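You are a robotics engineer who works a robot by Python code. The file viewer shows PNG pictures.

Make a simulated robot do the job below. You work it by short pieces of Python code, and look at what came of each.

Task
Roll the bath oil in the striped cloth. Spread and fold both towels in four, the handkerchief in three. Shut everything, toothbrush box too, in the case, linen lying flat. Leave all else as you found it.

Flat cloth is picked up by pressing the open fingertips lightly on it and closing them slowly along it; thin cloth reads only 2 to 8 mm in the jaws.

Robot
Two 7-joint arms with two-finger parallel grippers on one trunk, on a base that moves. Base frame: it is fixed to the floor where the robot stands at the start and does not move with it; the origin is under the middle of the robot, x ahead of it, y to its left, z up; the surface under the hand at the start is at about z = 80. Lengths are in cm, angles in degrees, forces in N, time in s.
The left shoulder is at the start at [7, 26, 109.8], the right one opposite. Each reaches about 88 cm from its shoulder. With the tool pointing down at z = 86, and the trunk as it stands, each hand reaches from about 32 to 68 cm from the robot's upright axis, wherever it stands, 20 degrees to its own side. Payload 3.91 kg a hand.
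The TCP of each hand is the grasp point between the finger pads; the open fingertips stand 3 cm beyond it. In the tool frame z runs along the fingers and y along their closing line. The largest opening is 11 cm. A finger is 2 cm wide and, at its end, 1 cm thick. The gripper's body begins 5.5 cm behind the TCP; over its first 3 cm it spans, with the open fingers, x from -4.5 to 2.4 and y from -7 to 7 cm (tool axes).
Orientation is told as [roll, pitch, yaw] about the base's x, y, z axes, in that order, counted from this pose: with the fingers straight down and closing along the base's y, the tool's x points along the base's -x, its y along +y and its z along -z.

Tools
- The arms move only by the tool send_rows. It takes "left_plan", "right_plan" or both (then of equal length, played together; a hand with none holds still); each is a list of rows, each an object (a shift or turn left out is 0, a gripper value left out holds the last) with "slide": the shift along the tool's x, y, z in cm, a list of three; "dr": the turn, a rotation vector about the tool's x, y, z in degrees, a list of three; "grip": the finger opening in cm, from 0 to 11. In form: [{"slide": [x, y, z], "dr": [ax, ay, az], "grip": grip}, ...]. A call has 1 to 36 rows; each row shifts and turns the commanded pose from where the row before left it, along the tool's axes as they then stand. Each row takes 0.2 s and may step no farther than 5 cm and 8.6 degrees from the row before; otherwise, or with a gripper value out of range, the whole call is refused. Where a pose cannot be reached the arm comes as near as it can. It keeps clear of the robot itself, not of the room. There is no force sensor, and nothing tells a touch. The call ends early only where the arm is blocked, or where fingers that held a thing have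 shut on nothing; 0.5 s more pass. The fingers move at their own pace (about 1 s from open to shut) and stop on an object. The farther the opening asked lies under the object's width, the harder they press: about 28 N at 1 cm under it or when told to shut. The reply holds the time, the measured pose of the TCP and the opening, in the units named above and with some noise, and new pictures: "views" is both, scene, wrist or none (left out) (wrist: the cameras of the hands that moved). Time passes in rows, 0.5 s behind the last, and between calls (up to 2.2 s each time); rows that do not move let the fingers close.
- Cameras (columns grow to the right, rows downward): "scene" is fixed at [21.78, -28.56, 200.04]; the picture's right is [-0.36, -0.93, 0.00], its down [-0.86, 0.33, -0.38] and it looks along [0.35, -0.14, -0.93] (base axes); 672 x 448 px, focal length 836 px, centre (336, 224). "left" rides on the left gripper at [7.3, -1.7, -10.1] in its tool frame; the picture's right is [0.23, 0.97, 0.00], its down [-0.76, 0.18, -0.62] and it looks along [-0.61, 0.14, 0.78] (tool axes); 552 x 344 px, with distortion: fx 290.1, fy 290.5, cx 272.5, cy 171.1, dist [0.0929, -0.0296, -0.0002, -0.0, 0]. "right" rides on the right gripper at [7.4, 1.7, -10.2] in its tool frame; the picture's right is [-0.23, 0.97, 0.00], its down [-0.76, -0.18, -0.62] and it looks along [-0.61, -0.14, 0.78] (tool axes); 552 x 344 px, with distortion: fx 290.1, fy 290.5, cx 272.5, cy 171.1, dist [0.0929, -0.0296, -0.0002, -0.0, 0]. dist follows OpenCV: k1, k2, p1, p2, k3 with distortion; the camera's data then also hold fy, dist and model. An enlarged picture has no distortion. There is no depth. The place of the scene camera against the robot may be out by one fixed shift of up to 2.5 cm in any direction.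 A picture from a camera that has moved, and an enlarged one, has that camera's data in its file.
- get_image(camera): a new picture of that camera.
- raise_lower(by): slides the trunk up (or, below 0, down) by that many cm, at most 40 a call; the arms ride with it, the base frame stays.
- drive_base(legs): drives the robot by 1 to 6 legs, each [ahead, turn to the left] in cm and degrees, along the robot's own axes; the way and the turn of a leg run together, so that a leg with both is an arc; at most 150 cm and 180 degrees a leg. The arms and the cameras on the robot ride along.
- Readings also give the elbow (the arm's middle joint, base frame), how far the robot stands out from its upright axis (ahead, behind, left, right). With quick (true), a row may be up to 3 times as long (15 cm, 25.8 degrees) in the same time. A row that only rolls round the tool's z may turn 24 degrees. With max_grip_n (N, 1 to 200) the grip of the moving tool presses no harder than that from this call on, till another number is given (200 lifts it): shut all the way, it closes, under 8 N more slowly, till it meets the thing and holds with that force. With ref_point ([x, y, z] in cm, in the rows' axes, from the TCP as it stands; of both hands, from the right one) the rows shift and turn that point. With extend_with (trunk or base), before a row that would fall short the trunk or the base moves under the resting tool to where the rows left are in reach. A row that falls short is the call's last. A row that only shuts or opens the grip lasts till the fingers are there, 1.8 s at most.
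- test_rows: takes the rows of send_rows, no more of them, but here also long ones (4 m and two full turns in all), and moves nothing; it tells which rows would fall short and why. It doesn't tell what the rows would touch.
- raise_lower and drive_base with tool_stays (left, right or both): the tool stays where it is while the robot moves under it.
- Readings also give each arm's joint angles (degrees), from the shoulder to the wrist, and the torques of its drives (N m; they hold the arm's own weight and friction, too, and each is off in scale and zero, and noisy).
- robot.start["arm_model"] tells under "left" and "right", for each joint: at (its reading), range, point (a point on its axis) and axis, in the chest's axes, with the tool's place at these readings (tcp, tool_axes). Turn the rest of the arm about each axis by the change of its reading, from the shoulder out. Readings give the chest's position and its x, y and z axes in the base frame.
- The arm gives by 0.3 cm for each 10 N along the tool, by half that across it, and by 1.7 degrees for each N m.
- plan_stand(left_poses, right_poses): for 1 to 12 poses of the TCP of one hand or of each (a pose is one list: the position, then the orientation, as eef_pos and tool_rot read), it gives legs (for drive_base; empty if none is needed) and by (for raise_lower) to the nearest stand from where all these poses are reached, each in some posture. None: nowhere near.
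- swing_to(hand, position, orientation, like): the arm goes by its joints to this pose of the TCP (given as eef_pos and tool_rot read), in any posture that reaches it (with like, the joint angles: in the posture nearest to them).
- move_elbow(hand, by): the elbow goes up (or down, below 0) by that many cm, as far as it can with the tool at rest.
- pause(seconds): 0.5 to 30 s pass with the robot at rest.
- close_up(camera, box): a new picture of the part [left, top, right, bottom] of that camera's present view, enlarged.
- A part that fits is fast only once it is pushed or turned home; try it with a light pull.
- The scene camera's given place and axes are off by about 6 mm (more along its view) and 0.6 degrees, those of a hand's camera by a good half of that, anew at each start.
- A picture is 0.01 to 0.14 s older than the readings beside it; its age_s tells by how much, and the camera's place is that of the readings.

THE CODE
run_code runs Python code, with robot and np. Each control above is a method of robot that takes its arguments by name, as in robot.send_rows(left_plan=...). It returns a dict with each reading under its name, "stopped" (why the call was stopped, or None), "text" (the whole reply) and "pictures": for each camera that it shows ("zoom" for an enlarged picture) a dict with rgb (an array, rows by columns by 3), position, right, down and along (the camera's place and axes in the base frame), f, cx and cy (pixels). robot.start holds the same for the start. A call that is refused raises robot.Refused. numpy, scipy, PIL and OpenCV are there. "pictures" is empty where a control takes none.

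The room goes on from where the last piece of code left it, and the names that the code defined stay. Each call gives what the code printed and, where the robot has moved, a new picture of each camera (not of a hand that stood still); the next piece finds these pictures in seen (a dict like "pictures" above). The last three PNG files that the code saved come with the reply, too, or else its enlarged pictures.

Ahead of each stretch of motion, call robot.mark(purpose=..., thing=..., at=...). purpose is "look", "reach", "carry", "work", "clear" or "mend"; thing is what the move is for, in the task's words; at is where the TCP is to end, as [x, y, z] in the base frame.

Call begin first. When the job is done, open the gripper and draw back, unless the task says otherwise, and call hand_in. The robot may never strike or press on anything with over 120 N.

Request:
begin()

```text
The code runs in /workdir/runs/start0.
clock: 0.0
left_eef_pos: [38.68, -0.99, 98.96]
left_tool_rot: [0.0, 0.0, 0.0]
left_grip_width: 11.0
left_joint angles: [135.0, -2.3, -111.7, 114.0, -49.6, 32.0, -150.8]
left_joint torques: [16.66, 6.17, 4.89, -4.24, -0.03, 0.05, 0.01]
left_elbow: [34.4, 21.6, 135.7]
right_eef_pos: [41.64, -47.73, 101.46]
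right_tool_rot: [0.0, 0.1, -0.2]
right_grip_width: 11.0
right_joint angles: [-18.9, 131.4, 17.2, 113.1, -66.6, 32.6, 133.6]
right_joint torques: [11.73, 11.87, 6.21, -2.46, 0.09, -0.04, 0.13]
right_elbow: [18.1, -53.8, 133.2]
trunk travel left (down, up): [-60.8, 33.2]
robot x, y, heading: [0.21, 0.18, 0.0]
stands out: [47.0, 28.0, 32.0, 62.0]
chest position: [0.02, -0.02, 109.79]
chest axes: [[1.0, 0.0, -0.0001], [0.0, 1.0, 0.0002], [0.0001, -0.0002, 1.0]]
at 0 s; pictures: scene, right, left
```

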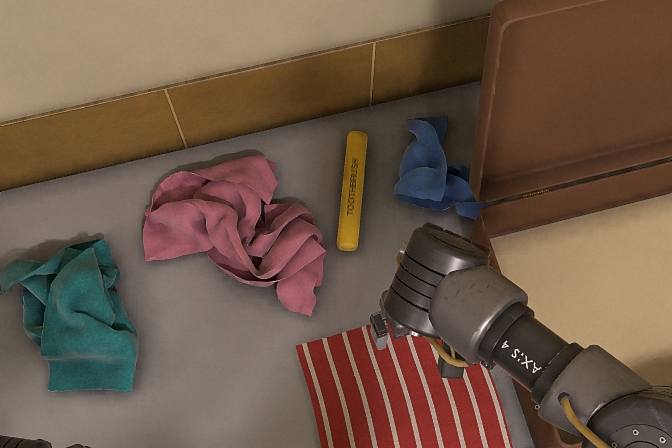

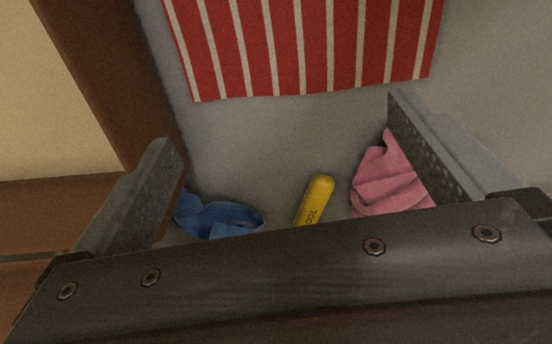

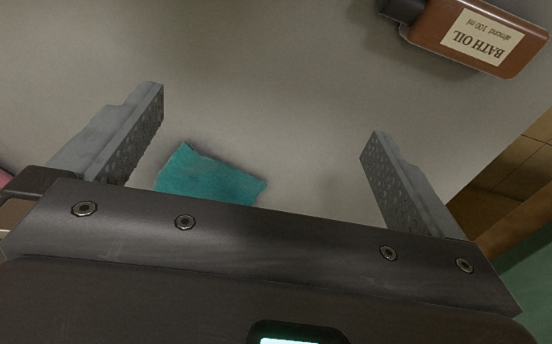

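```python
import json, cv2
from PIL import Image
print(robot.start.keys())
for k,v in robot.start.items():
    if k not in('pictures',):
        print(k, v)
for c,p in robot.start['pictures'].items():
    print(c,{k:(v if k!='rgb' else v.shape) for k,v in p.items()})
print([m for m in dir(robot) if not m.startswith('_')])
im=robot.start['pictures']['scene']['rgb']
Image.fromarray(im).resize((1344,896),Image.LANCZOS).save('s0.png')
```

```text
dict_keys(['stopped', 'text', 'clock', 'left_eef_pos', 'left_tool_rot', 'left_grip_width', 'left_joint angles', 'left_joint torques', 'left_elbow', 'right_eef_pos', 'right_tool_rot', 'right_grip_width', 'right_joint angles', 'right_joint torques', 'right_elbow', 'trunk travel left (down, up)', 'robot x, y, heading', 'stands out', 'chest position', 'chest axes', 'pictures', 'arm_model'])
stopped None
text clock: 0.0
left_eef_pos: [38.68, -0.99, 98.96]
left_tool_rot: [0.0, 0.0, 0.0]
left_grip_width: 11.0
left_joint angles: [135.0, -2.3, -111.7, 114.0, -49.6, 32.0, -150.8]
left_joint torques: [16.66, 6.17, 4.89, -4.24, -0.03, 0.05, 0.01]
left_elbow: [34.4, 21.6, 135.7]
right_eef_pos: [41.64, -47.73, 101.46]
right_tool_rot: [0.0, 0.1, -0.2]
right_grip_width: 11.0
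right_joint angles: [-18.9, 131.4, 17.2, 113.1, -66.6, 32.6, 133.6]
right_joint torques: [11.73, 11.87, 6.21, -2.46, 0.09, -0.04, 0.13]
right_elbow: [18.1, -53.8, 133.2]
trunk travel left (down, up): [-60.8, 33.2]
robot x, y, heading: [0.21, 0.18, 0.0]
stands out: [47.0, 28.0, 32.0, 62.0]
chest position: [0.02, -0.02, 109.79]
chest axes: [[1.0, 0.0, -0.0001], [0.0, 1.0, 0.0002], [0.0001, -0.0002, 1.0]]
clock 0.0
left_eef_pos [38.68, -0.99, 98.96]
left_tool_rot [0.0, 0.0, 0.0]
left_grip_width 11.0
left_joint angles [135.0, -2.3, -111.7, 114.0, -49.6, 32.0, -150.8]
left_joint torques [16.66, 6.17, 4.89, -4.24, -0.03, 0.05, 0.01]
left_elbow [34.4, 21.6, 135.7]
right_eef_pos [41.64, -47.73, 101.46]
right_tool_rot [0.0, 0.1, -0.2]
right_grip_width 11.0
right_joint angles [-18.9, 131.4, 17.2, 113.1, -66.6, 32.6, 133.6]
right_joint torques [11.73, 11.87, 6.21, -2.46, 0.09, -0.04, 0.13]
right_elbow [18.1, -53.8, 133.2]
trunk travel left (down, up) [-60.8, 33.2]
robot x, y, heading [0.21, 0.18, 0.0]
stands out [47.0, 28.0, 32.0, 62.0]
chest position [0.02, -0.02, 109.79]
chest axes [[1.0, 0.0, -0.0001], [0.0, 1.0, 0.0002], [0.0001, -0.0002, 1.0]]
arm_model {'left': {'at': [135.03, -2.28, -111.68, 113.95, -49.63, 31.98, -150.83], 'range': [[-66.0, 170.0], [-23.0, 147.0], [-147.0, 147.0], [2.0, 144.0], [-84.0, 84.0], [-115.0, 115.0], [-172.0, 172.0]], 'point': [[6.98, 18.8, 0.0], [6.98, 26.04, 0.0], [15.0, 25.59, 8.03], [34.43, 21.66, 25.87], [35.07, 1.06, 14.76], [38.65, -0.94, 8.19], [38.65, -0.94, 2.69]], 'axis': [[0.0, -1.0, 0.0002], [-0.7076, 0.0002, 0.7066], [-0.706, 0.0396, -0.7071], [0.668, 0.3689, -0.6463], [-0.7407, 0.4132, -0.5297], [0.4872, 0.8733, -0.0001], [0.0, 0.0001, 1.0]], 'slides': [False, False, False, False, False, False, False], 'tcp': [38.65, -0.94, -10.81],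 'tool_axes': [[-1.0, -0.0003, 0.0], [-0.0003, 1.0, -0.0001], [0.0, -0.0001, -1.0]]}, 'right': {'at': [-18.9, 131.42, 17.23, 113.08, -66.56, 32.56, 133.55], 'range': [[-66.0, 170.0], [-23.0, 147.0], [-147.0, 147.0], [2.0, 144.0], [-84.0, 84.0], [-115.0, 115.0], [-172.0, 172.0]], 'point': [[6.98, -18.75, 0.01], [6.98, -25.99, 0.01], [9.42, -34.5, 7.12], [18.11, -53.75, 23.4], [38.79, -44.65, 17.25], [41.65, -47.68, 10.71], [41.64, -47.68, 5.21]], 'axis': [[0.0, -1.0, 0.0002], [-0.9461, 0.0001, 0.3237], [0.2142, -0.7497, 0.6261], [-0.0483, 0.6321, 0.7734], [0.5795, -0.6129, 0.5372], [0.7272, 0.6864, -0.0012], [-0.0017, 0.0001, -1.0]], 'slides': [False, False, False, False, False, False, False], 'tcp': [41.61, -47.68, -8.29], 'tool_axes': [[-1.0, 0.0036, 0.0017], [0.0036, 1.0, 0.0001], [-0.0017, 0.0001, -1.0]]}}
scene {'position': array([ 21.78, -28.56, 200.04]), 'right': array([-0.3574, -0.934 ,  0.    ]), 'down': array([-0.8646,  0.3309, -0.3781]), 'along': array([ 0.3531, -0.1351, -0.9258]), 'f': 836.0, 'cx': 336.0, 'cy': 224.0, 'age_s': 0.021, 'rgb': (448, 672, 3)}
right {'position': array([ 34.31, -46.05, 111.71]), 'right': array([ 2.302e-01,  9.731e-01, -6.000e-04]), 'down': array([ 0.7628, -0.1801,  0.621 ]), 'along': array([ 0.6042, -0.1434, -0.7838]), 'f': 290.1, 'cx': 272.5, 'cy': 171.1, 'fy': 290.5, 'dist': array([ 0.0929, -0.0296, -0.0002, -0.    ,  0.    ]), 'model': 'radial', 'age_s': 0.031, 'rgb': (344, 552, 3)}
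left {'position': array([ 31.31,  -2.78, 109.1 ]), 'right': array([-2.281e-01,  9.737e-01, -2.000e-04]), 'down': array([0.7621, 0.1786, 0.6223]), 'along': array([ 0.606 ,  0.1418, -0.7827]), 'f': 290.1, 'cx': 272.5, 'cy': 171.1, 'fy': 290.5, 'dist': array([ 0.0929, -0.0296, -0.0002, -0.    ,  0.    ]), 'model': 'radial', 'age_s': 0.037, 'rgb': (344, 552, 3)}
['Refused', 'start']
at 0 s; pictures: s0.png
```

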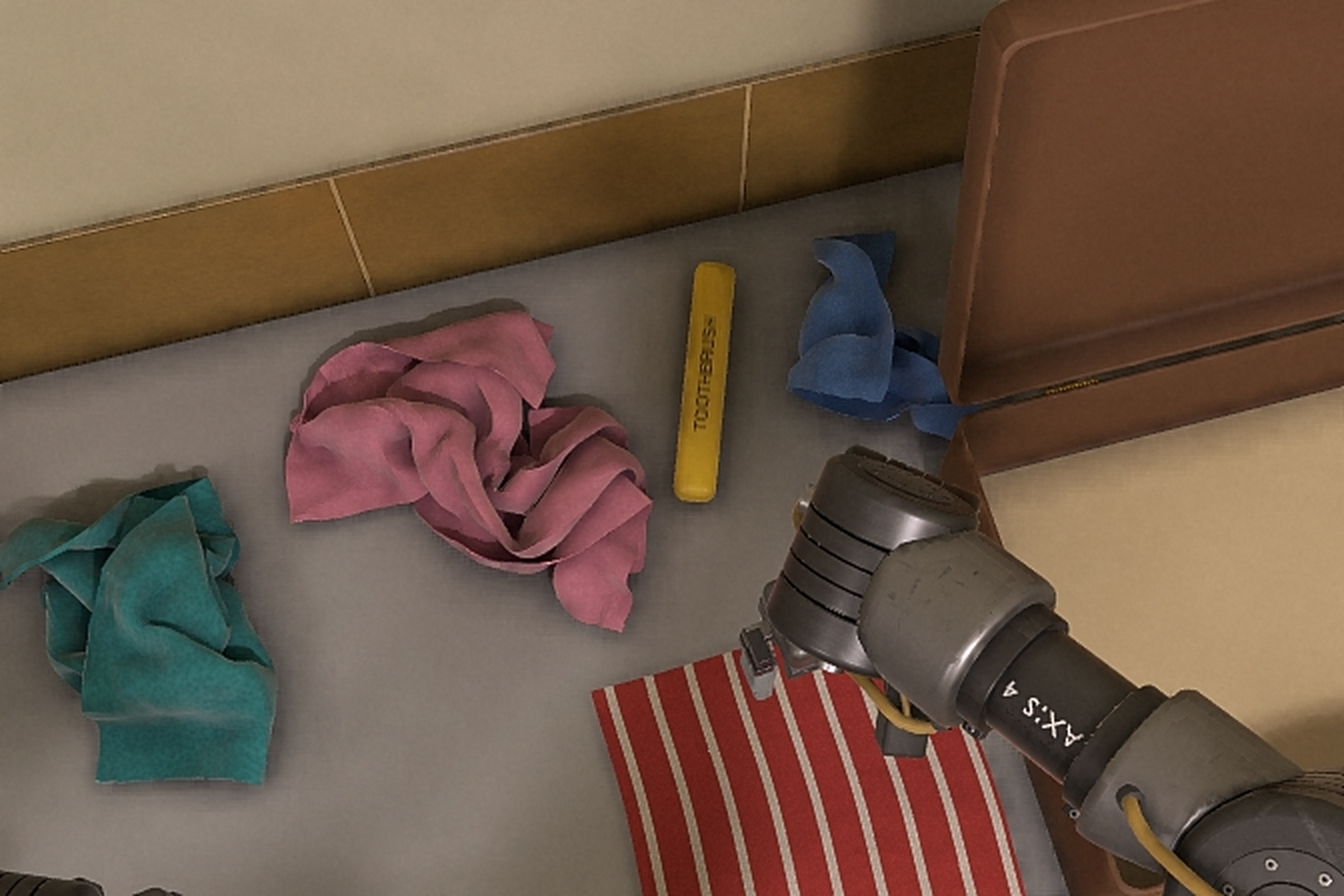

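```python
from scipy.spatial.transform import Rotation as Rot
from PIL import ImageDraw
def ray(p,u,v):
    f=p['f'];fy=p.get('fy',f)
    x=(u-p['cx'])/f;y=(v-p['cy'])/fy
    if p.get('dist') is not None:
        K=np.array([[f,0,p['cx']],[0,fy,p['cy']],[0,0,1.]])
        x,y=cv2.undistortPoints(np.array([[[u,v]]],float),K,np.array(p['dist'],float))[0,0]
    d=np.array(p['along'])+x*np.array(p['right'])+y*np.array(p['down'])
    return np.array(p['position'],float),d/np.linalg.norm(d)
def hit(p,u,v,z=80.):
    o,d=ray(p,u,v);return o+d*(z-o[2])/d[2]
def proj(p,P):
    P=np.asarray(P,float);q=P-np.array(p['position'])
    zz=q@np.array(p['along']);x=q@np.array(p['right'])/zz;y=q@np.array(p['down'])/zz
    ok=zz>0
    if p.get('dist') is not None:
        k=p['dist'];r2=x*x+y*y;s=1+k[0]*r2+k[1]*r2*r2
        ok=ok&(r2<2.2)
        x=x*s;y=y*s
    u=p['cx']+p['f']*x;v=p['cy']+p.get('fy',p['f'])*y
    return np.where(ok,u,-1e4),np.where(ok,v,-1e4)
def tri(*obs):
    A=np.zeros((3,3));b=np.zeros(3)
    rs=[ray(*o) for o in obs]
    for o,d in rs:
        M=np.eye(3)-np.outer(d,d);A+=M;b+=M@o
    X=np.linalg.solve(A,b)
    return X,[round(float(np.linalg.norm(np.cross(X-o,d))),2) for o,d in rs]
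def ortho(p,xr,yr,z=80.,s=8,name=None,grid=10):
    # picture: up = +x, left = +y
    xs=np.arange(xr[1],xr[0],-1/s);ys=np.arange(yr[1],yr[0],-1/s)
    X,Y=np.meshgrid(xs,ys,indexing='ij')
    P=np.stack([X,Y,np.full_like(X,z)],-1)
    u,v=proj(p,P)
    im=cv2.remap(np.ascontiguousarray(p['rgb']),u.astype(np.float32),v.astype(np.float32),cv2.INTER_CUBIC)
    I=Image.fromarray(im);D=ImageDraw.Draw(I,'RGBA')
    if grid:
        for x in range(int(np.ceil(xr[0]/grid)*grid),int(xr[1])+1,grid):
            r=(xr[1]-x)*s;D.line([(0,r),(I.width,r)],fill=(255,255,255,70));D.text((2,r+1),f'x{x}',fill=(255,255,0,255))
        for y in range(int(np.ceil(yr[0]/grid)*grid),int(yr[1])+1,grid):
            c=(yr[1]-y)*s;D.line([(c,0),(c,I.height)],fill=(255,255,255,70));D.text((c+2,2),f'y{y}',fill=(255,255,0,255))
    if name:I.save(name)
    return I
S0=robot.start['pictures']
ortho(S0['scene'],(20,110),(-110,20),80,9,'o1.png')
ortho(S0['left'],(15,90),(-50,50),80,9,'o2.png')
ortho(S0['right'],(15,90),(-100,0),80,9,'o3.png')
```

```text
at 0 s; pictures: o1.png, o2.png, o3.png
```

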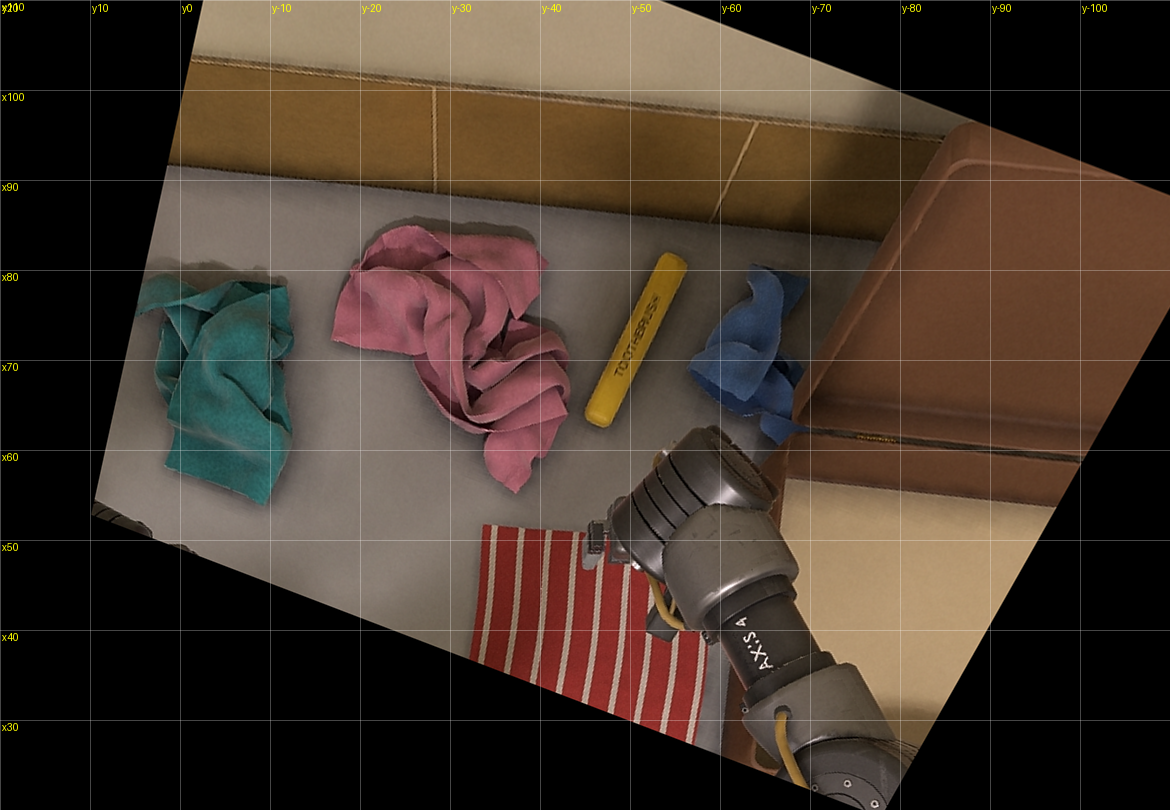

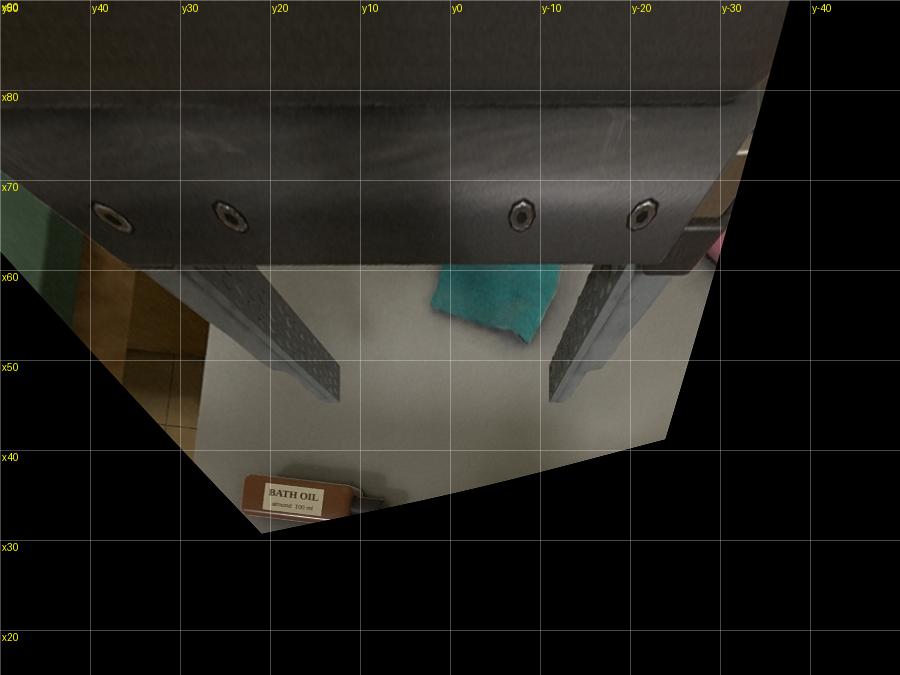

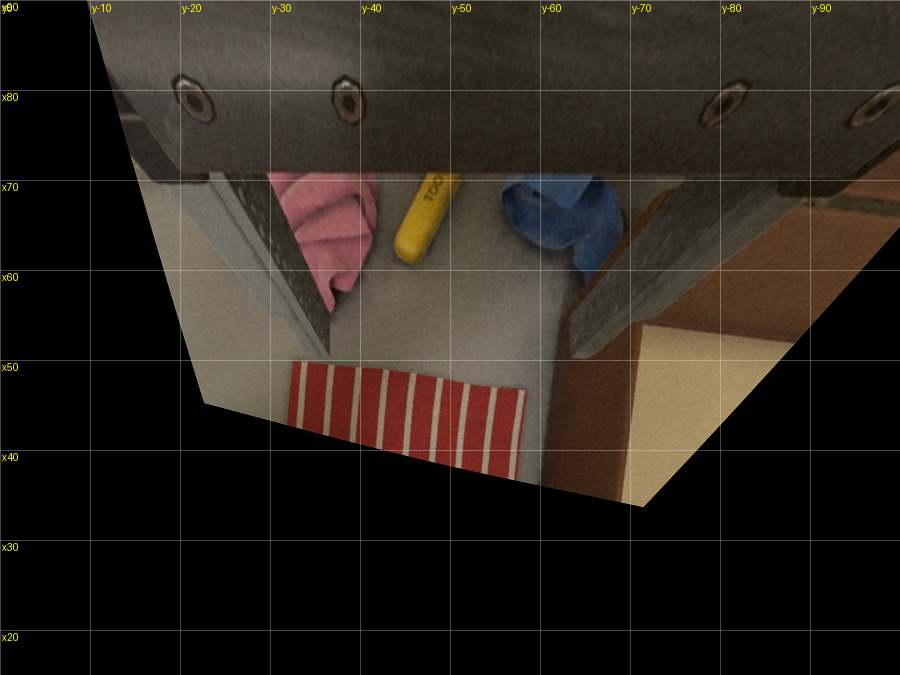

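```python
import time
def zoom(cam,box,name=None):
    r=robot.close_up(camera=cam,box=box);p=r['pictures']['zoom']
    if name:Image.fromarray(p['rgb']).save(name)
    return p
zb=zoom('left',[360,0,552,120],'z1.png')
zp=zoom('scene',[125,135,345,325],'z2.png')
zt=zoom('scene',[0,220,180,400],'z3.png')
print({k:(v if k!='rgb' else v.shape) for k,v in zb.items()})
print({k:(v if k!='rgb' else v.shape) for k,v in zp.items()})
```

```text
{'position': array([ 31.31,  -2.78, 109.1 ]), 'right': array([-2.281e-01,  9.737e-01, -2.000e-04]), 'down': array([0.7621, 0.1786, 0.6223]), 'along': array([ 0.606 ,  0.1418, -0.7827]), 'f': 858.5, 'cx': -240.3, 'cy': 489.1, 'age_s': 0.037, 'rgb': (347, 552, 3)}
{'position': array([ 21.78, -28.56, 200.04]), 'right': array([-0.3574, -0.934 ,  0.    ]), 'down': array([-0.8646,  0.3309, -0.3781]), 'along': array([ 0.3531, -0.1351, -0.9258]), 'f': 1971.2, 'cx': 574.1, 'cy': 209.9, 'age_s': 0.021, 'rgb': (448, 672, 3)}
at 0 s; pictures: z1.png, z2.png, z3.png
```

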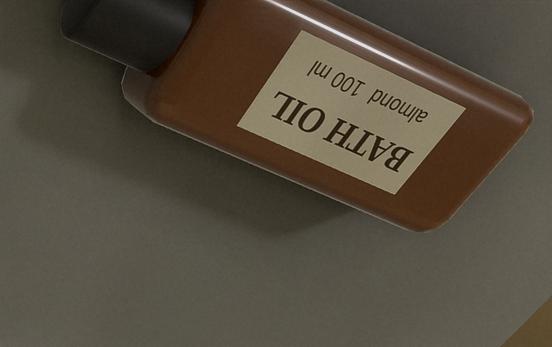

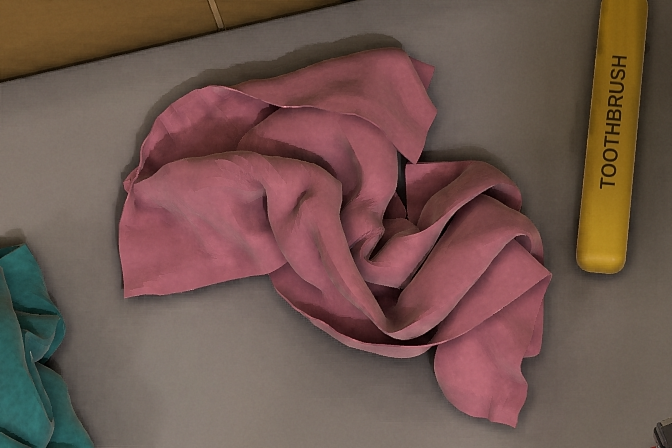

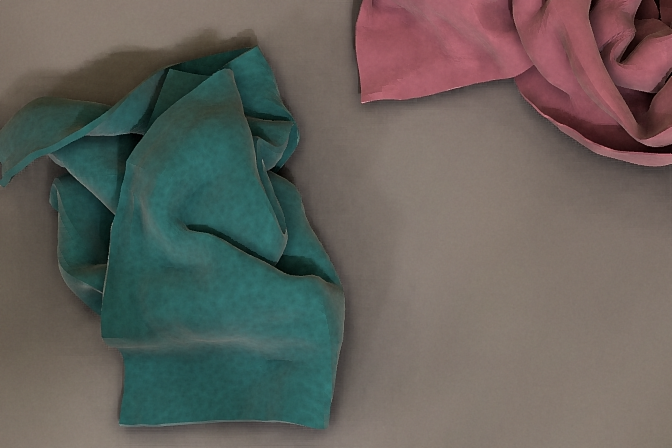

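```python
from scipy.spatial.transform import Slerp
from scipy.optimize import least_squares
R0=np.diag([-1.,1.,-1.])
def RPY(r,p,y): return Rot.from_euler('xyz',[r,p,y],degrees=True).as_matrix()@R0
def toRPY(R): return Rot.from_matrix(R@R0.T).as_euler('xyz',degrees=True)
def Rax(a,deg):
    a=np.array(a,float);return Rot.from_rotvec(a/np.linalg.norm(a)*np.radians(deg)).as_matrix()
def ORI(yaw,tilt=0,az=0):
    # fingers lean by tilt so that they point toward azimuth az
    a=np.radians(az);ax=[np.sin(a),-np.cos(a),0]
    return Rax(ax,tilt)@RPY(0,0,yaw)
AM=robot.start['arm_model']
last=dict(robot.start)
CMD={h:[np.array(last[h+'_eef_pos'],float),RPY(*last[h+'_tool_rot']),11.0] for h in('left','right')}
def fk(h,q,chest=None,axes=None,pts=False):
    m=AM[h];R=np.eye(3);t=np.zeros(3);P=[]
    for i in range(7):
        p=np.array(m['point'][i]);P.append(R@p+t)
        Ri=Rax(m['axis'][i],q[i]-m['at'][i])
        t=R@(p-Ri@p)+t;R=R@Ri
    C=np.array(last['chest position'] if chest is None else chest);A=np.array(last['chest axes'] if axes is None else axes).T
    pos=C+A@(R@np.array(m['tcp'])+t);RR=A@R@np.array(m['tool_axes']).T
    if pts:return pos,RR,[C+A@x for x in P]
    return pos,RR
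def ik(h,pos,R,q0=None,chest=None,axes=None,w=0.004,margin=3):
    q0=np.array(last[h+'_joint angles'] if q0 is None else q0,float)
    rg=np.array(AM[h]['range']);lo=rg[:,0]+margin;hi=rg[:,1]-margin
    def f(q):
        p,RR=fk(h,q,chest,axes)
        return np.r_[p-pos,Rot.from_matrix(RR@R.T).as_rotvec()*30,w*(q-q0)]
    s=least_squares(f,np.clip(q0,lo+.01,hi-.01),bounds=(lo,hi),max_nfev=60)
    e=f(s.x);return s.x,np.linalg.norm(e[:3]),np.degrees(np.linalg.norm(e[3:6])/30)
def seg(a,b,n,ease=False):
    (p0,Ra,g0),(p1,Rb,g1)=a,b
    rv=Rot.from_matrix(Ra.T@Rb).as_rotvec();out=[]
    for i in range(1,n+1):
        s=i/n
        if ease:s=s*s*(3-2*s)
        out.append([p0+(p1-p0)*s,Ra@Rot.from_rotvec(rv*s).as_matrix(),g0+(g1-g0)*s])
    return out
def need(a,b,v=4.0,w=8.0):
    return max(1,int(np.ceil(np.linalg.norm(b[0]-a[0])/v-1e-6)),int(np.ceil(np.degrees(Rot.from_matrix(a[1].T@b[1]).magnitude())/w-1e-6)))
def W(p=None,R=None,g=None,n=None,v=4.0): return dict(p=p,R=R,g=g,n=n,v=v)
def paths(**ws):
    cur={h:[CMD[h][0].copy(),CMD[h][1].copy(),CMD[h][2]] for h in ws};out={h:[] for h in ws}
    K=max(len(w) for w in ws.values())
    for k in range(K):
        nx={};n=1
        for h,wl in ws.items():
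            w=wl[k] if k<len(wl) and wl[k] is not None else W()
            c=cur[h]
            nx[h]=[c[0] if w['p'] is None else np.array(w['p'],float),c[1] if w['R'] is None else w['R'],c[2] if w['g'] is None else w['g']]
            n=max(n,need(c,nx[h],w['v']),w['n'] or 1)
        for h in ws: out[h]+=seg(cur[h],nx[h],n);cur[h]=nx[h]
    return out
def torows(start,poses):
    p,R,g=start;rows=[]
    for (p1,R1,g1) in poses:
        rows.append({'slide':[float(x) for x in R.T@(p1-p)],'dr':[float(x) for x in np.degrees(Rot.from_matrix(R.T@R1).as_rotvec())],'grip':float(np.clip(g1,0,11))})
        p,R=p1,R1
    return rows
def show(r):
    for h in('left','right'):
        p=np.array(r[h+'_eef_pos']);R=RPY(*r[h+'_tool_rot'])
        print(h,r[h+'_eef_pos'],r[h+'_tool_rot'],'grip',r[h+'_grip_width'],'dev',np.round(p-CMD[h][0],2),round(np.degrees(Rot.from_matrix(R.T@CMD[h][1]).magnitude()),1),'q',r[h+'_joint angles'],'elb',r[h+'_elbow'])
    print('t',r['clock'],'base',r['robot x, y, heading'],'chest',r['chest position'],'stopped',r['stopped'])
def sync(r,hs=('left','right')):
    for h in hs: CMD[h][0]=np.array(r[h+'_eef_pos'],float);CMD[h][1]=RPY(*r[h+'_tool_rot'])
def test(**ws):
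    P=paths(**ws);print('rows',len(next(iter(P.values()))))
    try:
        r=robot.test_rows(**{h+'_plan':torows(CMD[h],P[h][:36]) for h in P});print(r['text'])
    except robot.Refused as e: print('refused',e)
def play(P,views='none',quiet=False,**kw):
    global last
    N=len(next(iter(P.values())))
    for i in range(0,N,36):
        r=robot.send_rows(**{h+'_plan':torows(CMD[h],P[h][i:i+36]) for h in P},views=(views if i+36>=N else 'none'),**kw)
        for h in P:
            e=P[h][min(i+36,N)-1];CMD[h]=[e[0].copy(),e[1].copy(),e[2]]
        last=r
        if r['stopped']:
            print('STOPPED',r['text']);show(r);sync(r,list(P));raise RuntimeError('stopped')
    if not quiet:show(r)
    return r
def go(views='none',kw={},quiet=False,**ws): return play(paths(**ws),views,quiet,**kw)
def pic(cam): return robot.get_image(camera=cam)['pictures'][cam]
print(fk('left',last['left_joint angles']),fk('right',last['right_joint angles']))
p=S0['left']
for uv in [(551,33),(515,78),(412,40),(440,0),(470,15),(524,35),(497,68),(440,45)]:
    print(uv,hit(p,*uv,84).round(1))
for yaw in(-96,84):
    print(yaw,ik('left',np.array([34,14,95.]),ORI(yaw)))
    test(left=[W([34,14,97],ORI(yaw)),W([34,14,84])])
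```

```text
(array([38.62695344, -0.94113975, 98.93200901]), array([[-9.99998995e-01,  1.81520445e-05, -1.45280972e-03],
       [ 1.67786933e-05,  9.99999610e-01,  9.59099779e-04],
       [ 1.45279655e-03,  9.59074439e-04, -9.99998515e-01]])) (array([ 41.58654143, -47.70769814, 101.46276209]), array([[-9.99989819e-01,  5.01986486e-03, -3.32006830e-03],
       [ 5.01805717e-03,  9.99993728e-01,  6.05903930e-04],
       [ 3.32272910e-03,  5.95356288e-04, -9.99995780e-01]]))
(551, 33) [32.7 19.5 84. ]
(515, 78) [36.3 19.5 84. ]
(412, 40) [35.3  9.5 84. ]
(440, 0) [32.4 10.  84. ]
(470, 15) [32.9 12.8 84. ]
(524, 35) [33.3 17.6 84. ]
(497, 68) [35.9 17.4 84. ]
(440, 45) [35.2 11.9 84. ]
-96 (array([ 121.02219065,  -20.        ,  -84.07617244,  141.        ,
        -77.47940729,   20.29648376, -169.        ]), np.float64(16.322429296495994), np.float64(38.174805921850734))
rows 16
left hand would fall short: row 4, 5, 6, 7, 8, 9, 10, 11, 12, 13, 14, 15, 16 (row 4: joint 3, 7 at its end (1 is at the shoulder); short by 0.5 cm and 3.0 degrees; another posture of the arm reaches the last pose; with extend_with the robot looks for a place from which the rows are in reach)
84 (array([ 137.71736181,   14.88137372, -122.11522029,  140.99205067,
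        -44.62782335,   17.29618143,  -66.21129328]), np.float64(0.0037200116010996866), np.float64(0.006876281624884798))
rows 15
every row is in reach
at 0 s; pictures: scene
```

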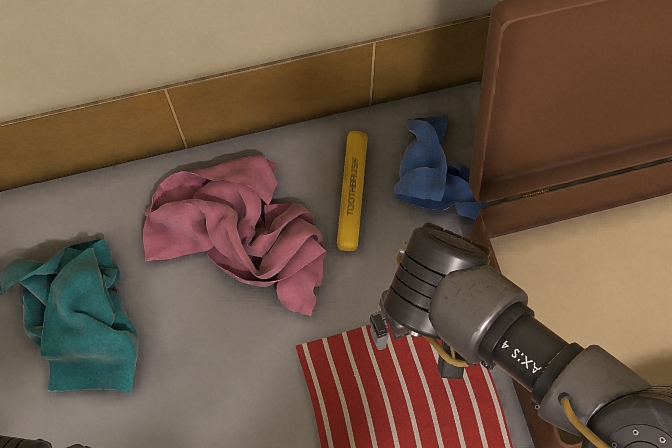

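```python
L=[W([36.5,6,98],ORI(42)),W([34,13.5,96],ORI(84),8)]
Rr=[W([44,-47,104],ORI(87)),W([46,-46,105],ORI(174),5)]
test(left=L,right=Rr)
```

```text
rows 22
every row is in reach
at 0 s; pictures: scene
```

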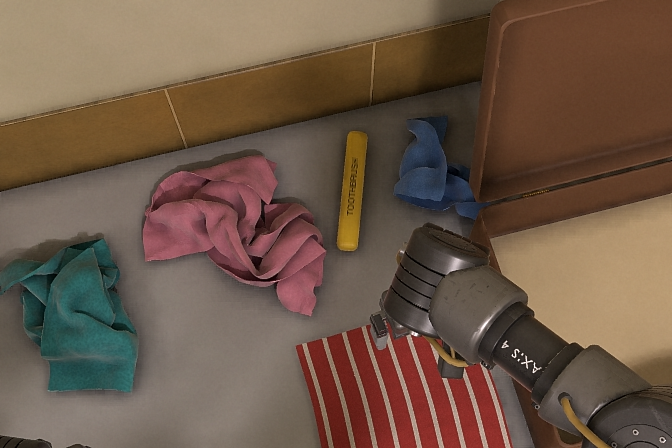

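```python
robot.mark(purpose='reach',thing='bath oil',at=[34,13.5,96])
r=go(left=L,right=Rr,views='both')
S1=r['pictures']
ortho(S1['left'],(0,70),(-10,60),80,10,'o2.png')
ortho(S1['right'],(0,70),(-100,0),80,10,'o3.png')
```

```text
left [33.97, 13.53, 95.94] [-0.1, -0.1, 84.1] grip 8.0 dev [-0.03  0.03 -0.06] 0.2 q [133.4, 17.4, -113.2, 140.7, -53.0, 19.8, -64.6] elb [34.7, 34.6, 134.4]
right [45.98, -45.91, 105.0] [-0.2, -0.1, 174.4] grip 4.99 dev [-0.02  0.09  0.  ] 0.5 q [-23.1, 139.5, 19.3, 103.9, -64.1, 39.8, -42.1] elb [21.2, -49.8, 135.8]
t 5.0 base [0.21, 0.18, 0.0] chest [0.03, 0.01, 109.87] stopped None
at 5 s; pictures: scene, right, left, o2.png, o3.png
```

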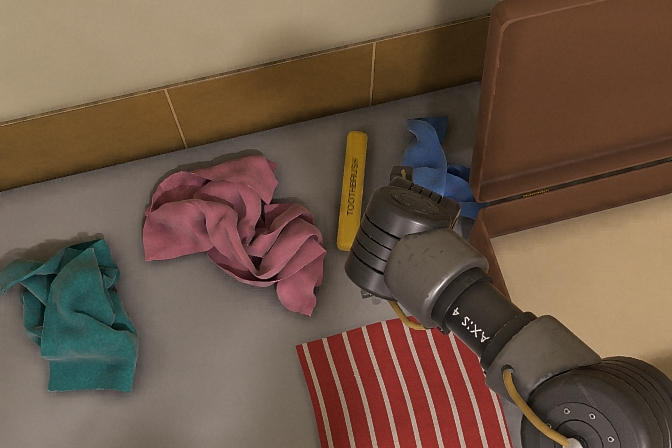

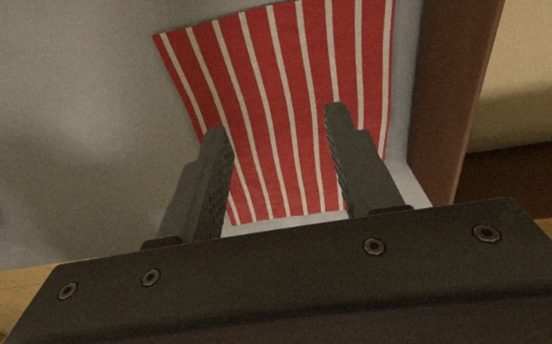

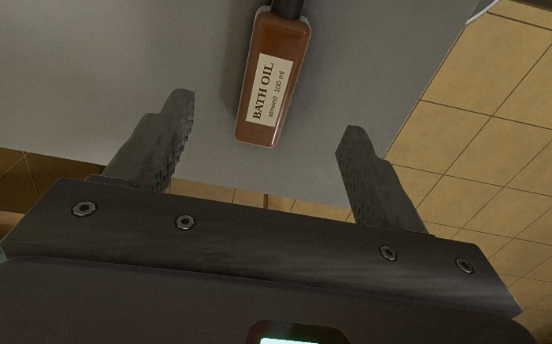

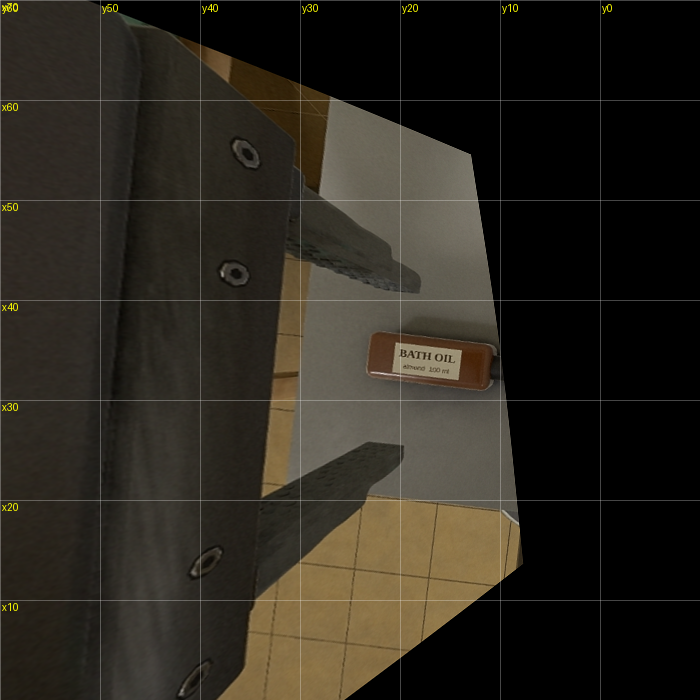

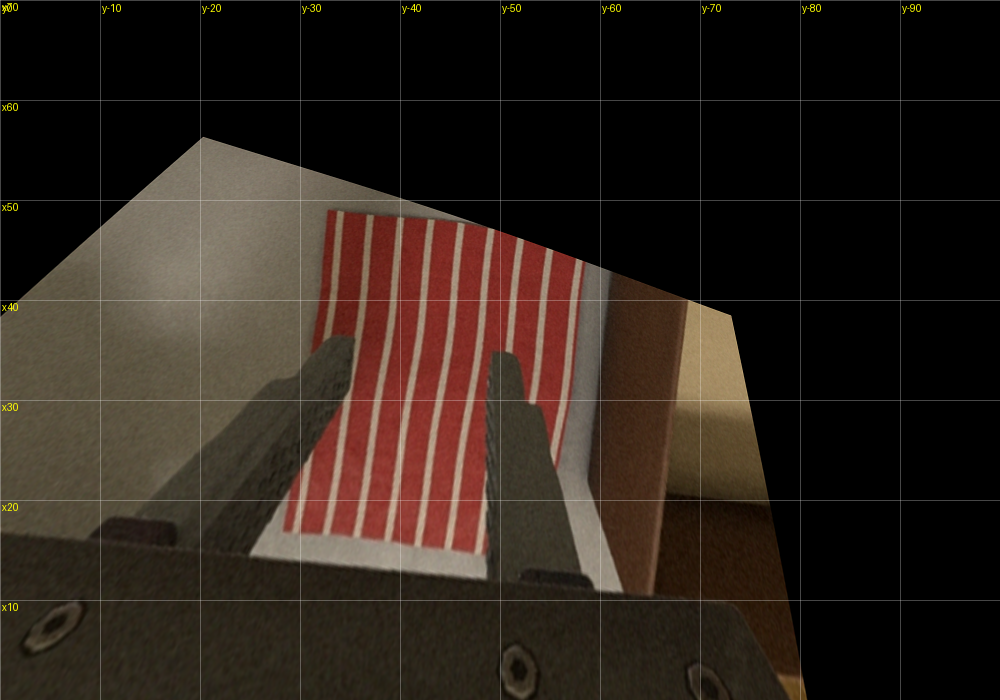

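```python
zb1=zoom('left',[170,0,390,160],'z1.png')
zc=zoom('left',[420,0,552,90],'z2.png')
zr=zoom('right',[352,0,552,230],'z3.png')
for uv in [(467,24),(490,8),(497,0)]:
    print([hit(S1['left'],*uv,z).round(1) for z in(80,40,25,0)])
print(tri((S0['right'],193,102),(S0['scene'],490,317)))
print(tri((S0['right'],429,77),(S1['right'],152,36)),tri((S0['right'],429,77),(S1['right'],152,36),(S0['scene'],296,345.5)))
```

```text
[array([18.9,  9.9, 80. ]), array([-5.6, 15.9, 40. ]), array([-14.8,  18.2,  25. ]), array([-30.1,  22. ,   0. ])]
[array([17.8,  8.7, 80. ]), array([-8.4, 12.9, 40. ]), array([-18.2,  14.4,  25. ]), array([-34.5,  17.1,   0. ])]
[array([17.6,  8.2, 80. ]), array([-8.9, 11.5, 40. ]), array([-18.8,  12.8,  25. ]), array([-35.3,  14.9,   0. ])]
(array([ 46.85711365, -61.16793556,  77.42645714]), [1.84, 1.84])
(array([ 49.14297421, -33.31657182,  81.66862652]), [0.21, 0.21]) (array([ 49.73418444, -33.59398274,  82.43029433]), [0.88, 0.57, 1.33])
at 5 s; pictures: z1.png, z2.png, z3.png
```

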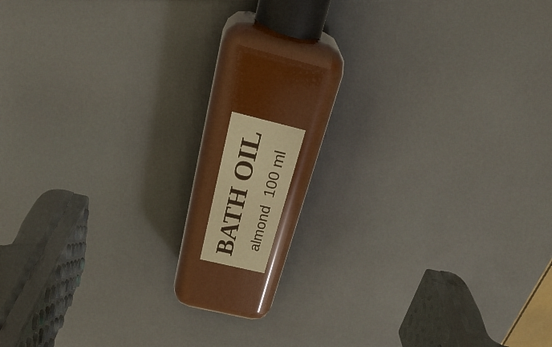

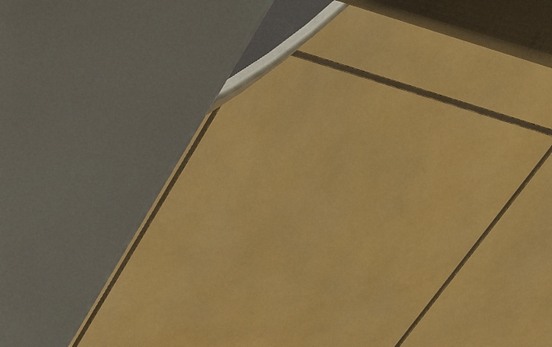

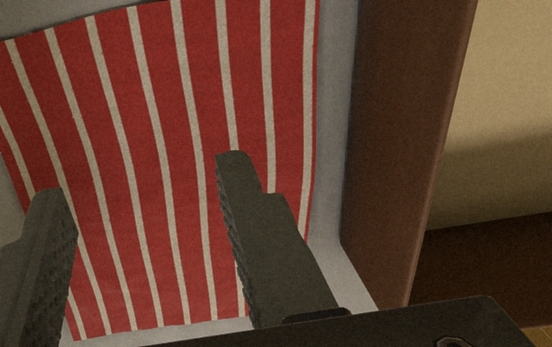

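```python
# label corners: zb (first) and zb1 (second)
pairs={'TL(B side top)':((396,194),(201,259)),'TR':((237,127),(232,112)),'BR':((302,30),(306,130)),'BL':((466,107),(264,273))}
for k,(a,b) in pairs.items():
    X,e=tri((zb,*a),(zb1,*b));print(k,X.round(2),e)
for uv in [(174,295),(262,318),(223,30),(344,62),(213,90),(328,110),(186,230),(286,250),(258,10),(330,10)]:
    print(uv,[hit(zb1,*uv,z).round(2) for z in(84,82)])
for uv in [(62,28),(100,55),(150,70),(125,68),(122,92),(533,110),(425,232),(190,30)]:
    print(uv,[hit(zb,*uv,z).round(2) for z in(84,82,80.5)])
# counter left edge seen in both left pictures
for z in(78,79,80,81,82):
    a=hit(S0['left'],445,203,z);b=hit(S0['left'],548,112,z);c=hit(S1['left'],5,149,z);d=hit(S1['left'],340,210,z)
    print(z,[round(0.1066*x[0]+0.994*x[1],2) for x in(a,b,c,d)])
```

```text
TL(B side top) [35.87 19.29 81.91] [0.27, 0.27]
TR [35.19 13.22 81.84] [0.27, 0.27]
BR [32.42 13.46 81.98] [0.26, 0.26]
BL [33.14 19.64 81.83] [0.26, 0.26]
(174, 295) [array([36.53, 20.04, 84.  ]), array([36.68, 21.31, 82.  ])]
(262, 318) [array([32.9 , 20.68, 84.  ]), array([32.73, 22.01, 82.  ])]
(223, 30) [array([35.46, 10.3 , 84.  ]), array([35.52, 10.69, 82.  ])]
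(344, 62) [array([31.59, 10.72, 84.  ]), array([31.29, 11.15, 82.  ])]
(213, 90) [array([35.62, 12.09, 84.  ]), array([35.69, 12.64, 82.  ])]
(328, 110) [array([31.81, 12.23, 84.  ]), array([31.53, 12.8 , 82.  ])]
(186, 230) [array([36.21, 17.15, 84.  ]), array([36.34, 18.16, 82.  ])]
(286, 250) [array([32.4 , 17.49, 84.  ]), array([32.18, 18.54, 82.  ])]
(258, 10) [array([34.46,  9.63, 84.  ]), array([34.43,  9.96, 82.  ])]
(330, 10) [array([32.31,  9.35, 84.  ]), array([32.08,  9.66, 82.  ])]
(62, 28) [array([33.92,  5.96, 84.  ]), array([34.13,  6.65, 82.  ]), array([34.29,  7.17, 80.5 ])]
(100, 55) [array([34.29,  7.23, 84.  ]), array([34.53,  8.02, 82.  ]), array([34.7 ,  8.62, 80.5 ])]
(150, 70) [array([34.32,  8.71, 84.  ]), array([34.56,  9.62, 82.  ]), array([34.74, 10.31, 80.5 ])]
(125, 68) [array([34.43,  8.03, 84.  ]), array([34.68,  8.89, 82.  ]), array([34.86,  9.54, 80.5 ])]
(122, 92) [array([35.  ,  8.24, 84.  ]), array([35.29,  9.12, 82.  ]), array([35.51,  9.78, 80.5 ])]
(533, 110) [array([32.83, 19.53, 84.  ]), array([32.95, 21.3 , 82.  ]), array([33.04, 22.64, 80.5 ])]
(425, 232) [array([36.52, 19.05, 84.  ]), array([36.93, 20.79, 82.  ]), array([37.24, 22.09, 80.5 ])]
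(190, 30) [array([33.2 ,  9.24, 84.  ]), array([33.35, 10.2 , 82.  ]), array([33.47, 10.92, 80.5 ])]
78 [np.float64(34.38), np.float64(35.15), np.float64(35.33), np.float64(35.92)]
79 [np.float64(33.29), np.float64(34.03), np.float64(34.41), np.float64(34.99)]
80 [np.float64(32.21), np.float64(32.92), np.float64(33.5), np.float64(34.05)]
81 [np.float64(31.12), np.float64(31.81), np.float64(32.58), np.float64(33.11)]
82 [np.float64(30.03), np.float64(30.7), np.float64(31.67), np.float64(32.18)]
at 5 s; pictures: none, as the robot has not moved
```

```python
robot.mark(purpose='reach',thing='bath oil',at=[34,15.5,84])
r=go(left=[W([34,15.3,89],ORI(83.6),8,v=3.5)],views='wrist')
S2=r['pictures']
zb2=zoom('left',[150,0,450,220],'z1.png')
```

```text
left [33.96, 15.4, 88.98] [0.0, -0.2, 83.5] grip 8.0 dev [-0.04  0.1  -0.02] 0.2 q [124.1, 16.4, -119.9, 143.0, -53.4, 6.0, -66.6] elb [38.6, 34.1, 129.2]
right [46.0, -45.96, 104.97] [-0.2, -0.1, 174.2] grip 4.99 dev [ 0.    0.04 -0.03] 0.3 q [-23.0, 139.6, 19.2, 103.7, -64.2, 40.0, -42.1] elb [21.2, -49.8, 135.7]
t 6.0 base [0.21, 0.18, 0.0] chest [0.03, -0.01, 109.69] stopped None
at 6 s; pictures: scene, left, z1.png
```

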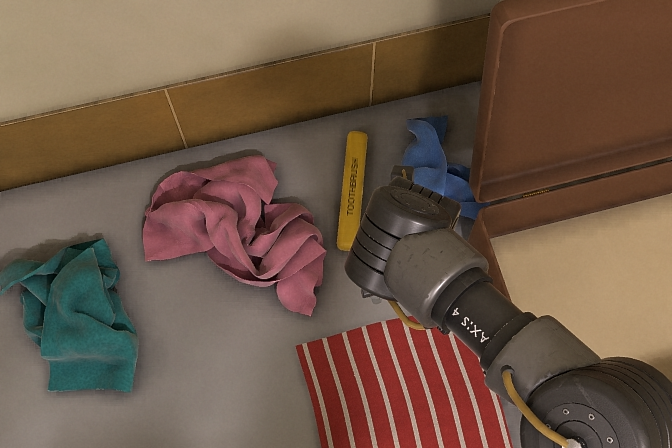

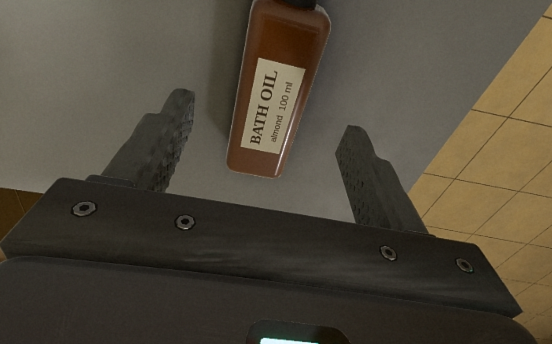

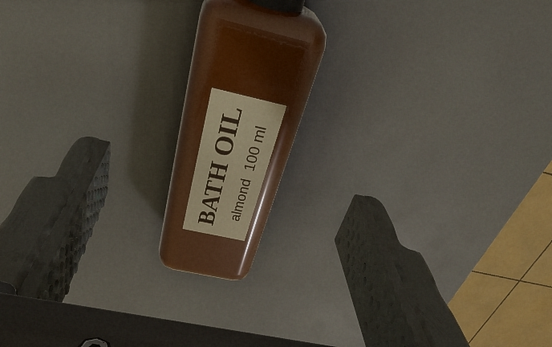

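```python
c2=[(183,229),(211,88),(287,107),(245,241)]
for (k,(a,b)),c in zip(pairs.items(),c2):
    X,e=tri((zb1,*b),(zb2,*c));print(k,X.round(2),e)
    X,e=tri((zb,*a),(zb2,*c));print('   ',X.round(2),e)
for uv in [(160,255),(247,276),(188,70),(309,95),(167,200),(272,210)]:
    print(uv,[hit(zb2,*uv,z).round(2) for z in(83,82,81)])
# edge of counter
for z in(77,78,79,80,81):
    f=lambda P:round(0.994*P[0]-0.1066*P[1],2); g=lambda P:round(0.1066*P[0]+0.994*P[1],2)
    print(z,'front',f(hit(S1['left'],386,155,z)),f(hit(S1['left'],465,27,z)),'|',f(hit(S2['left'],413,190,z)),f(hit(S2['left'],548,4,z)),'| right cam',f(hit(S1['right'],2,270,z)),f(hit(S1['right'],50,265,z)),'left',g(hit(S1['left'],5,149,z)),g(hit(S2['left'],3,188,z)))
```

```text
TL(B side top) [35.62 18.99 82.74] [0.01, 0.01]
    [35.81 18.85 82.56] [0.28, 0.28]
TR [34.96 13.13 82.57] [0.01, 0.01]
    [35.2  13.23 81.81] [0.27, 0.27]
BR [32.37 13.13 83.52] [0.02, 0.02]
    [32.41 13.38 82.23] [0.29, 0.29]
BL [32.98 19.3  82.74] [0.02, 0.02]
    [33.14 18.75 83.08] [0.28, 0.28]
(160, 255) [array([36.54, 20.27, 83.  ]), array([36.64, 21.05, 82.  ]), array([36.75, 21.82, 81.  ])]
(247, 276) [array([32.65, 21.  , 83.  ]), array([32.52, 21.82, 82.  ]), array([32.39, 22.64, 81.  ])]
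(188, 70) [array([35.76, 12.5 , 83.  ]), array([35.82, 12.79, 82.  ]), array([35.88, 13.08, 81.  ])]
(309, 95) [array([31.63, 12.83, 83.  ]), array([31.43, 13.14, 82.  ]), array([31.24, 13.46, 81.  ])]
(167, 200) [array([36.31, 17.51, 83.  ]), array([36.41, 18.11, 82.  ]), array([36.5 , 18.71, 81.  ])]
(272, 210) [array([32.12, 17.48, 83.  ]), array([31.95, 18.08, 82.  ]), array([31.79, 18.68, 81.  ])]
77 front 15.89 15.85 | 15.46 15.68 | right cam 14.19 13.35 left 36.24 36.55
78 front 16.51 16.47 | 16.29 16.49 | right cam 15.34 14.52 left 35.33 35.42
79 front 17.13 17.1 | 17.11 17.31 | right cam 16.49 15.69 left 34.41 34.28
80 front 17.76 17.72 | 17.94 18.13 | right cam 17.64 16.86 left 33.5 33.15
81 front 18.38 18.34 | 18.77 18.95 | right cam 18.79 18.03 left 32.58 32.01
at 6 s; pictures: none, as the robot has not moved
```

```python
r=go(left=[W([33.95,15.3,83.8],ORI(83.6),7,v=3),W(g=0)],kw=dict(max_grip_n=14),views='wrist')
S3=r['pictures']
```

```text
left [33.93, 15.3, 83.81] [0.1, -0.3, 83.5] grip 4.4 dev [-0.02  0.    0.01] 0.3 q [115.3, 14.1, -123.0, 141.4, -54.9, -3.1, -67.4] elb [41.5, 32.7, 124.1]
right [45.98, -45.97, 104.98] [-0.2, -0.1, 174.2] grip 4.99 dev [-0.02  0.03 -0.02] 0.3 q [-23.0, 139.6, 19.2, 103.7, -64.2, 40.0, -42.1] elb [21.2, -49.8, 135.7]
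t 8.1 base [0.21, 0.18, 0.0] chest [0.02, -0.02, 109.7] stopped None
at 8 s; pictures: scene, left
```

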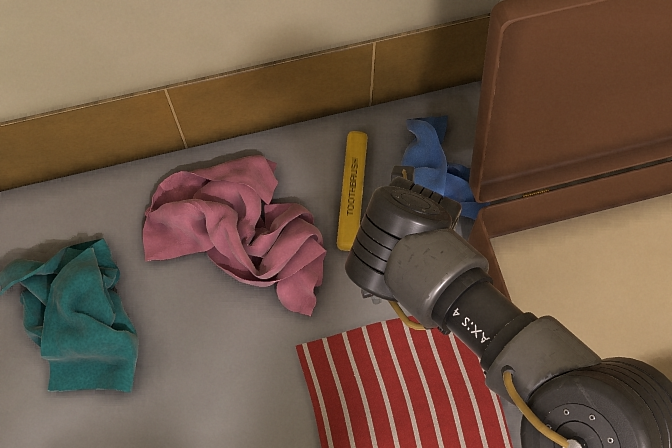

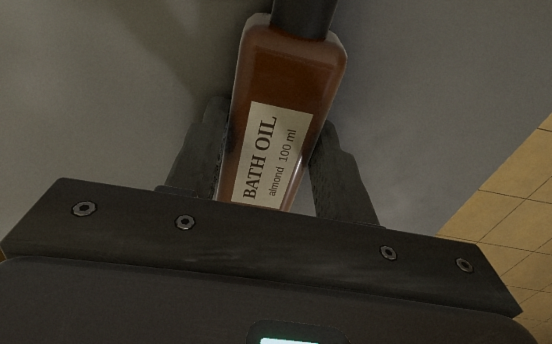

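```python
HD=-6.1
RC=Rax([0,0,1],HD)
def C(u,v,z=80.): return RC@np.array([u,v,z],float)
def UV(P): return RC.T@np.array(P,float)
def O(yaw,tilt=0,az=0): return ORI(yaw+HD,tilt,az+HD)
def simlegs(legs,p,h):
    p=np.array(p,float)
    for d,t in legs:
        for i in range(100):
            h+=t/200;p+=d/100*np.array([np.cos(np.radians(h)),np.sin(np.radians(h))]);h+=t/200
    return p,h
legs=[[-4,66],[-26,0],[-4,-72.1]]
p,h=simlegs(legs,[0.21,0.18],0);print(UV([*p,0]),h)
robot.mark(purpose='carry',thing='bath oil',at=list(C(34.5,-39,95)))
r=go(left=[W([35,14,90],v=3),W([42,2,96],ORI(90))])
r=robot.drive_base(legs=legs);last=r;sync(r);show(r)
print(r['text'])
print(UV([*r['robot x, y, heading'][:2],0]))
```

```text
[-13.76182822 -29.12740345   0.        ] -6.100000000000352
left [41.99, 1.94, 96.07] [-0.1, -0.1, 90.0] grip 4.4 dev [-0.01 -0.06  0.07] 0.1 q [128.4, 1.6, -113.1, 112.8, -55.1, 27.2, -68.2] elb [37.5, 24.2, 132.4]
right [45.97, -46.01, 104.95] [-0.2, -0.1, 174.2] grip 4.99 dev [-0.03 -0.01 -0.05] 0.3 q [-23.1, 139.5, 19.2, 103.8, -64.2, 39.9, -42.0] elb [21.2, -49.8, 135.7]
t 10.0 base [0.21, 0.18, 0.0] chest [0.01, -0.05, 109.8] stopped None
left [25.14, -29.64, 95.92] [0.1, 0.2, 84.7] grip 4.4 dev [0. 0. 0.] 0.0 q [128.1, 1.9, -113.2, 112.9, -55.0, 27.1, -68.4] elb [22.7, -7.0, 132.2]
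right [24.72, -77.87, 104.95] [-0.3, -0.1, 168.8] grip 4.99 dev [0. 0. 0.] 0.0 q [-23.5, 139.0, 20.3, 103.4, -65.3, 39.6, -42.4] elb [-0.3, -79.7, 135.4]
t 18.0 base [-16.94, -27.76, -5.2] chest [-16.86, -27.85, 109.76] stopped None
clock: 18.0
left_eef_pos: [25.14, -29.64, 95.92]
left_tool_rot: [0.1, 0.2, 84.7]
left_grip_width: 4.4
left_joint angles: [128.1, 1.9, -113.2, 112.9, -55.0, 27.1, -68.4]
left_joint torques: [19.69, 4.86, 6.06, -4.28, -0.08, 0.13, -0.02]
left_elbow: [22.7, -7.0, 132.2]
right_eef_pos: [24.72, -77.87, 104.95]
right_tool_rot: [-0.3, -0.1, 168.8]
right_grip_width: 4.99
right_joint angles: [-23.5, 139.0, 20.3, 103.4, -65.3, 39.6, -42.4]
right_joint torques: [13.91, 10.3, 5.78, -3.55, 0.01, 0.05, -0.04]
right_elbow: [-0.3, -79.7, 135.4]
trunk travel left (down, up): [-60.8, 33.2]
robot x, y, heading: [-16.94, -27.76, -5.2]
stands out: [56.0, 28.0, 33.0, 58.0]
chest position: [-16.86, -27.85, 109.76]
chest axes: [[0.9957, -0.0922, -0.0005], [0.0922, 0.9957, -0.0003], [0.0006, 0.0002, 1.0]]
[-13.89419415 -29.4029347    0.        ]
at 18 s; pictures: scene, right, left
```

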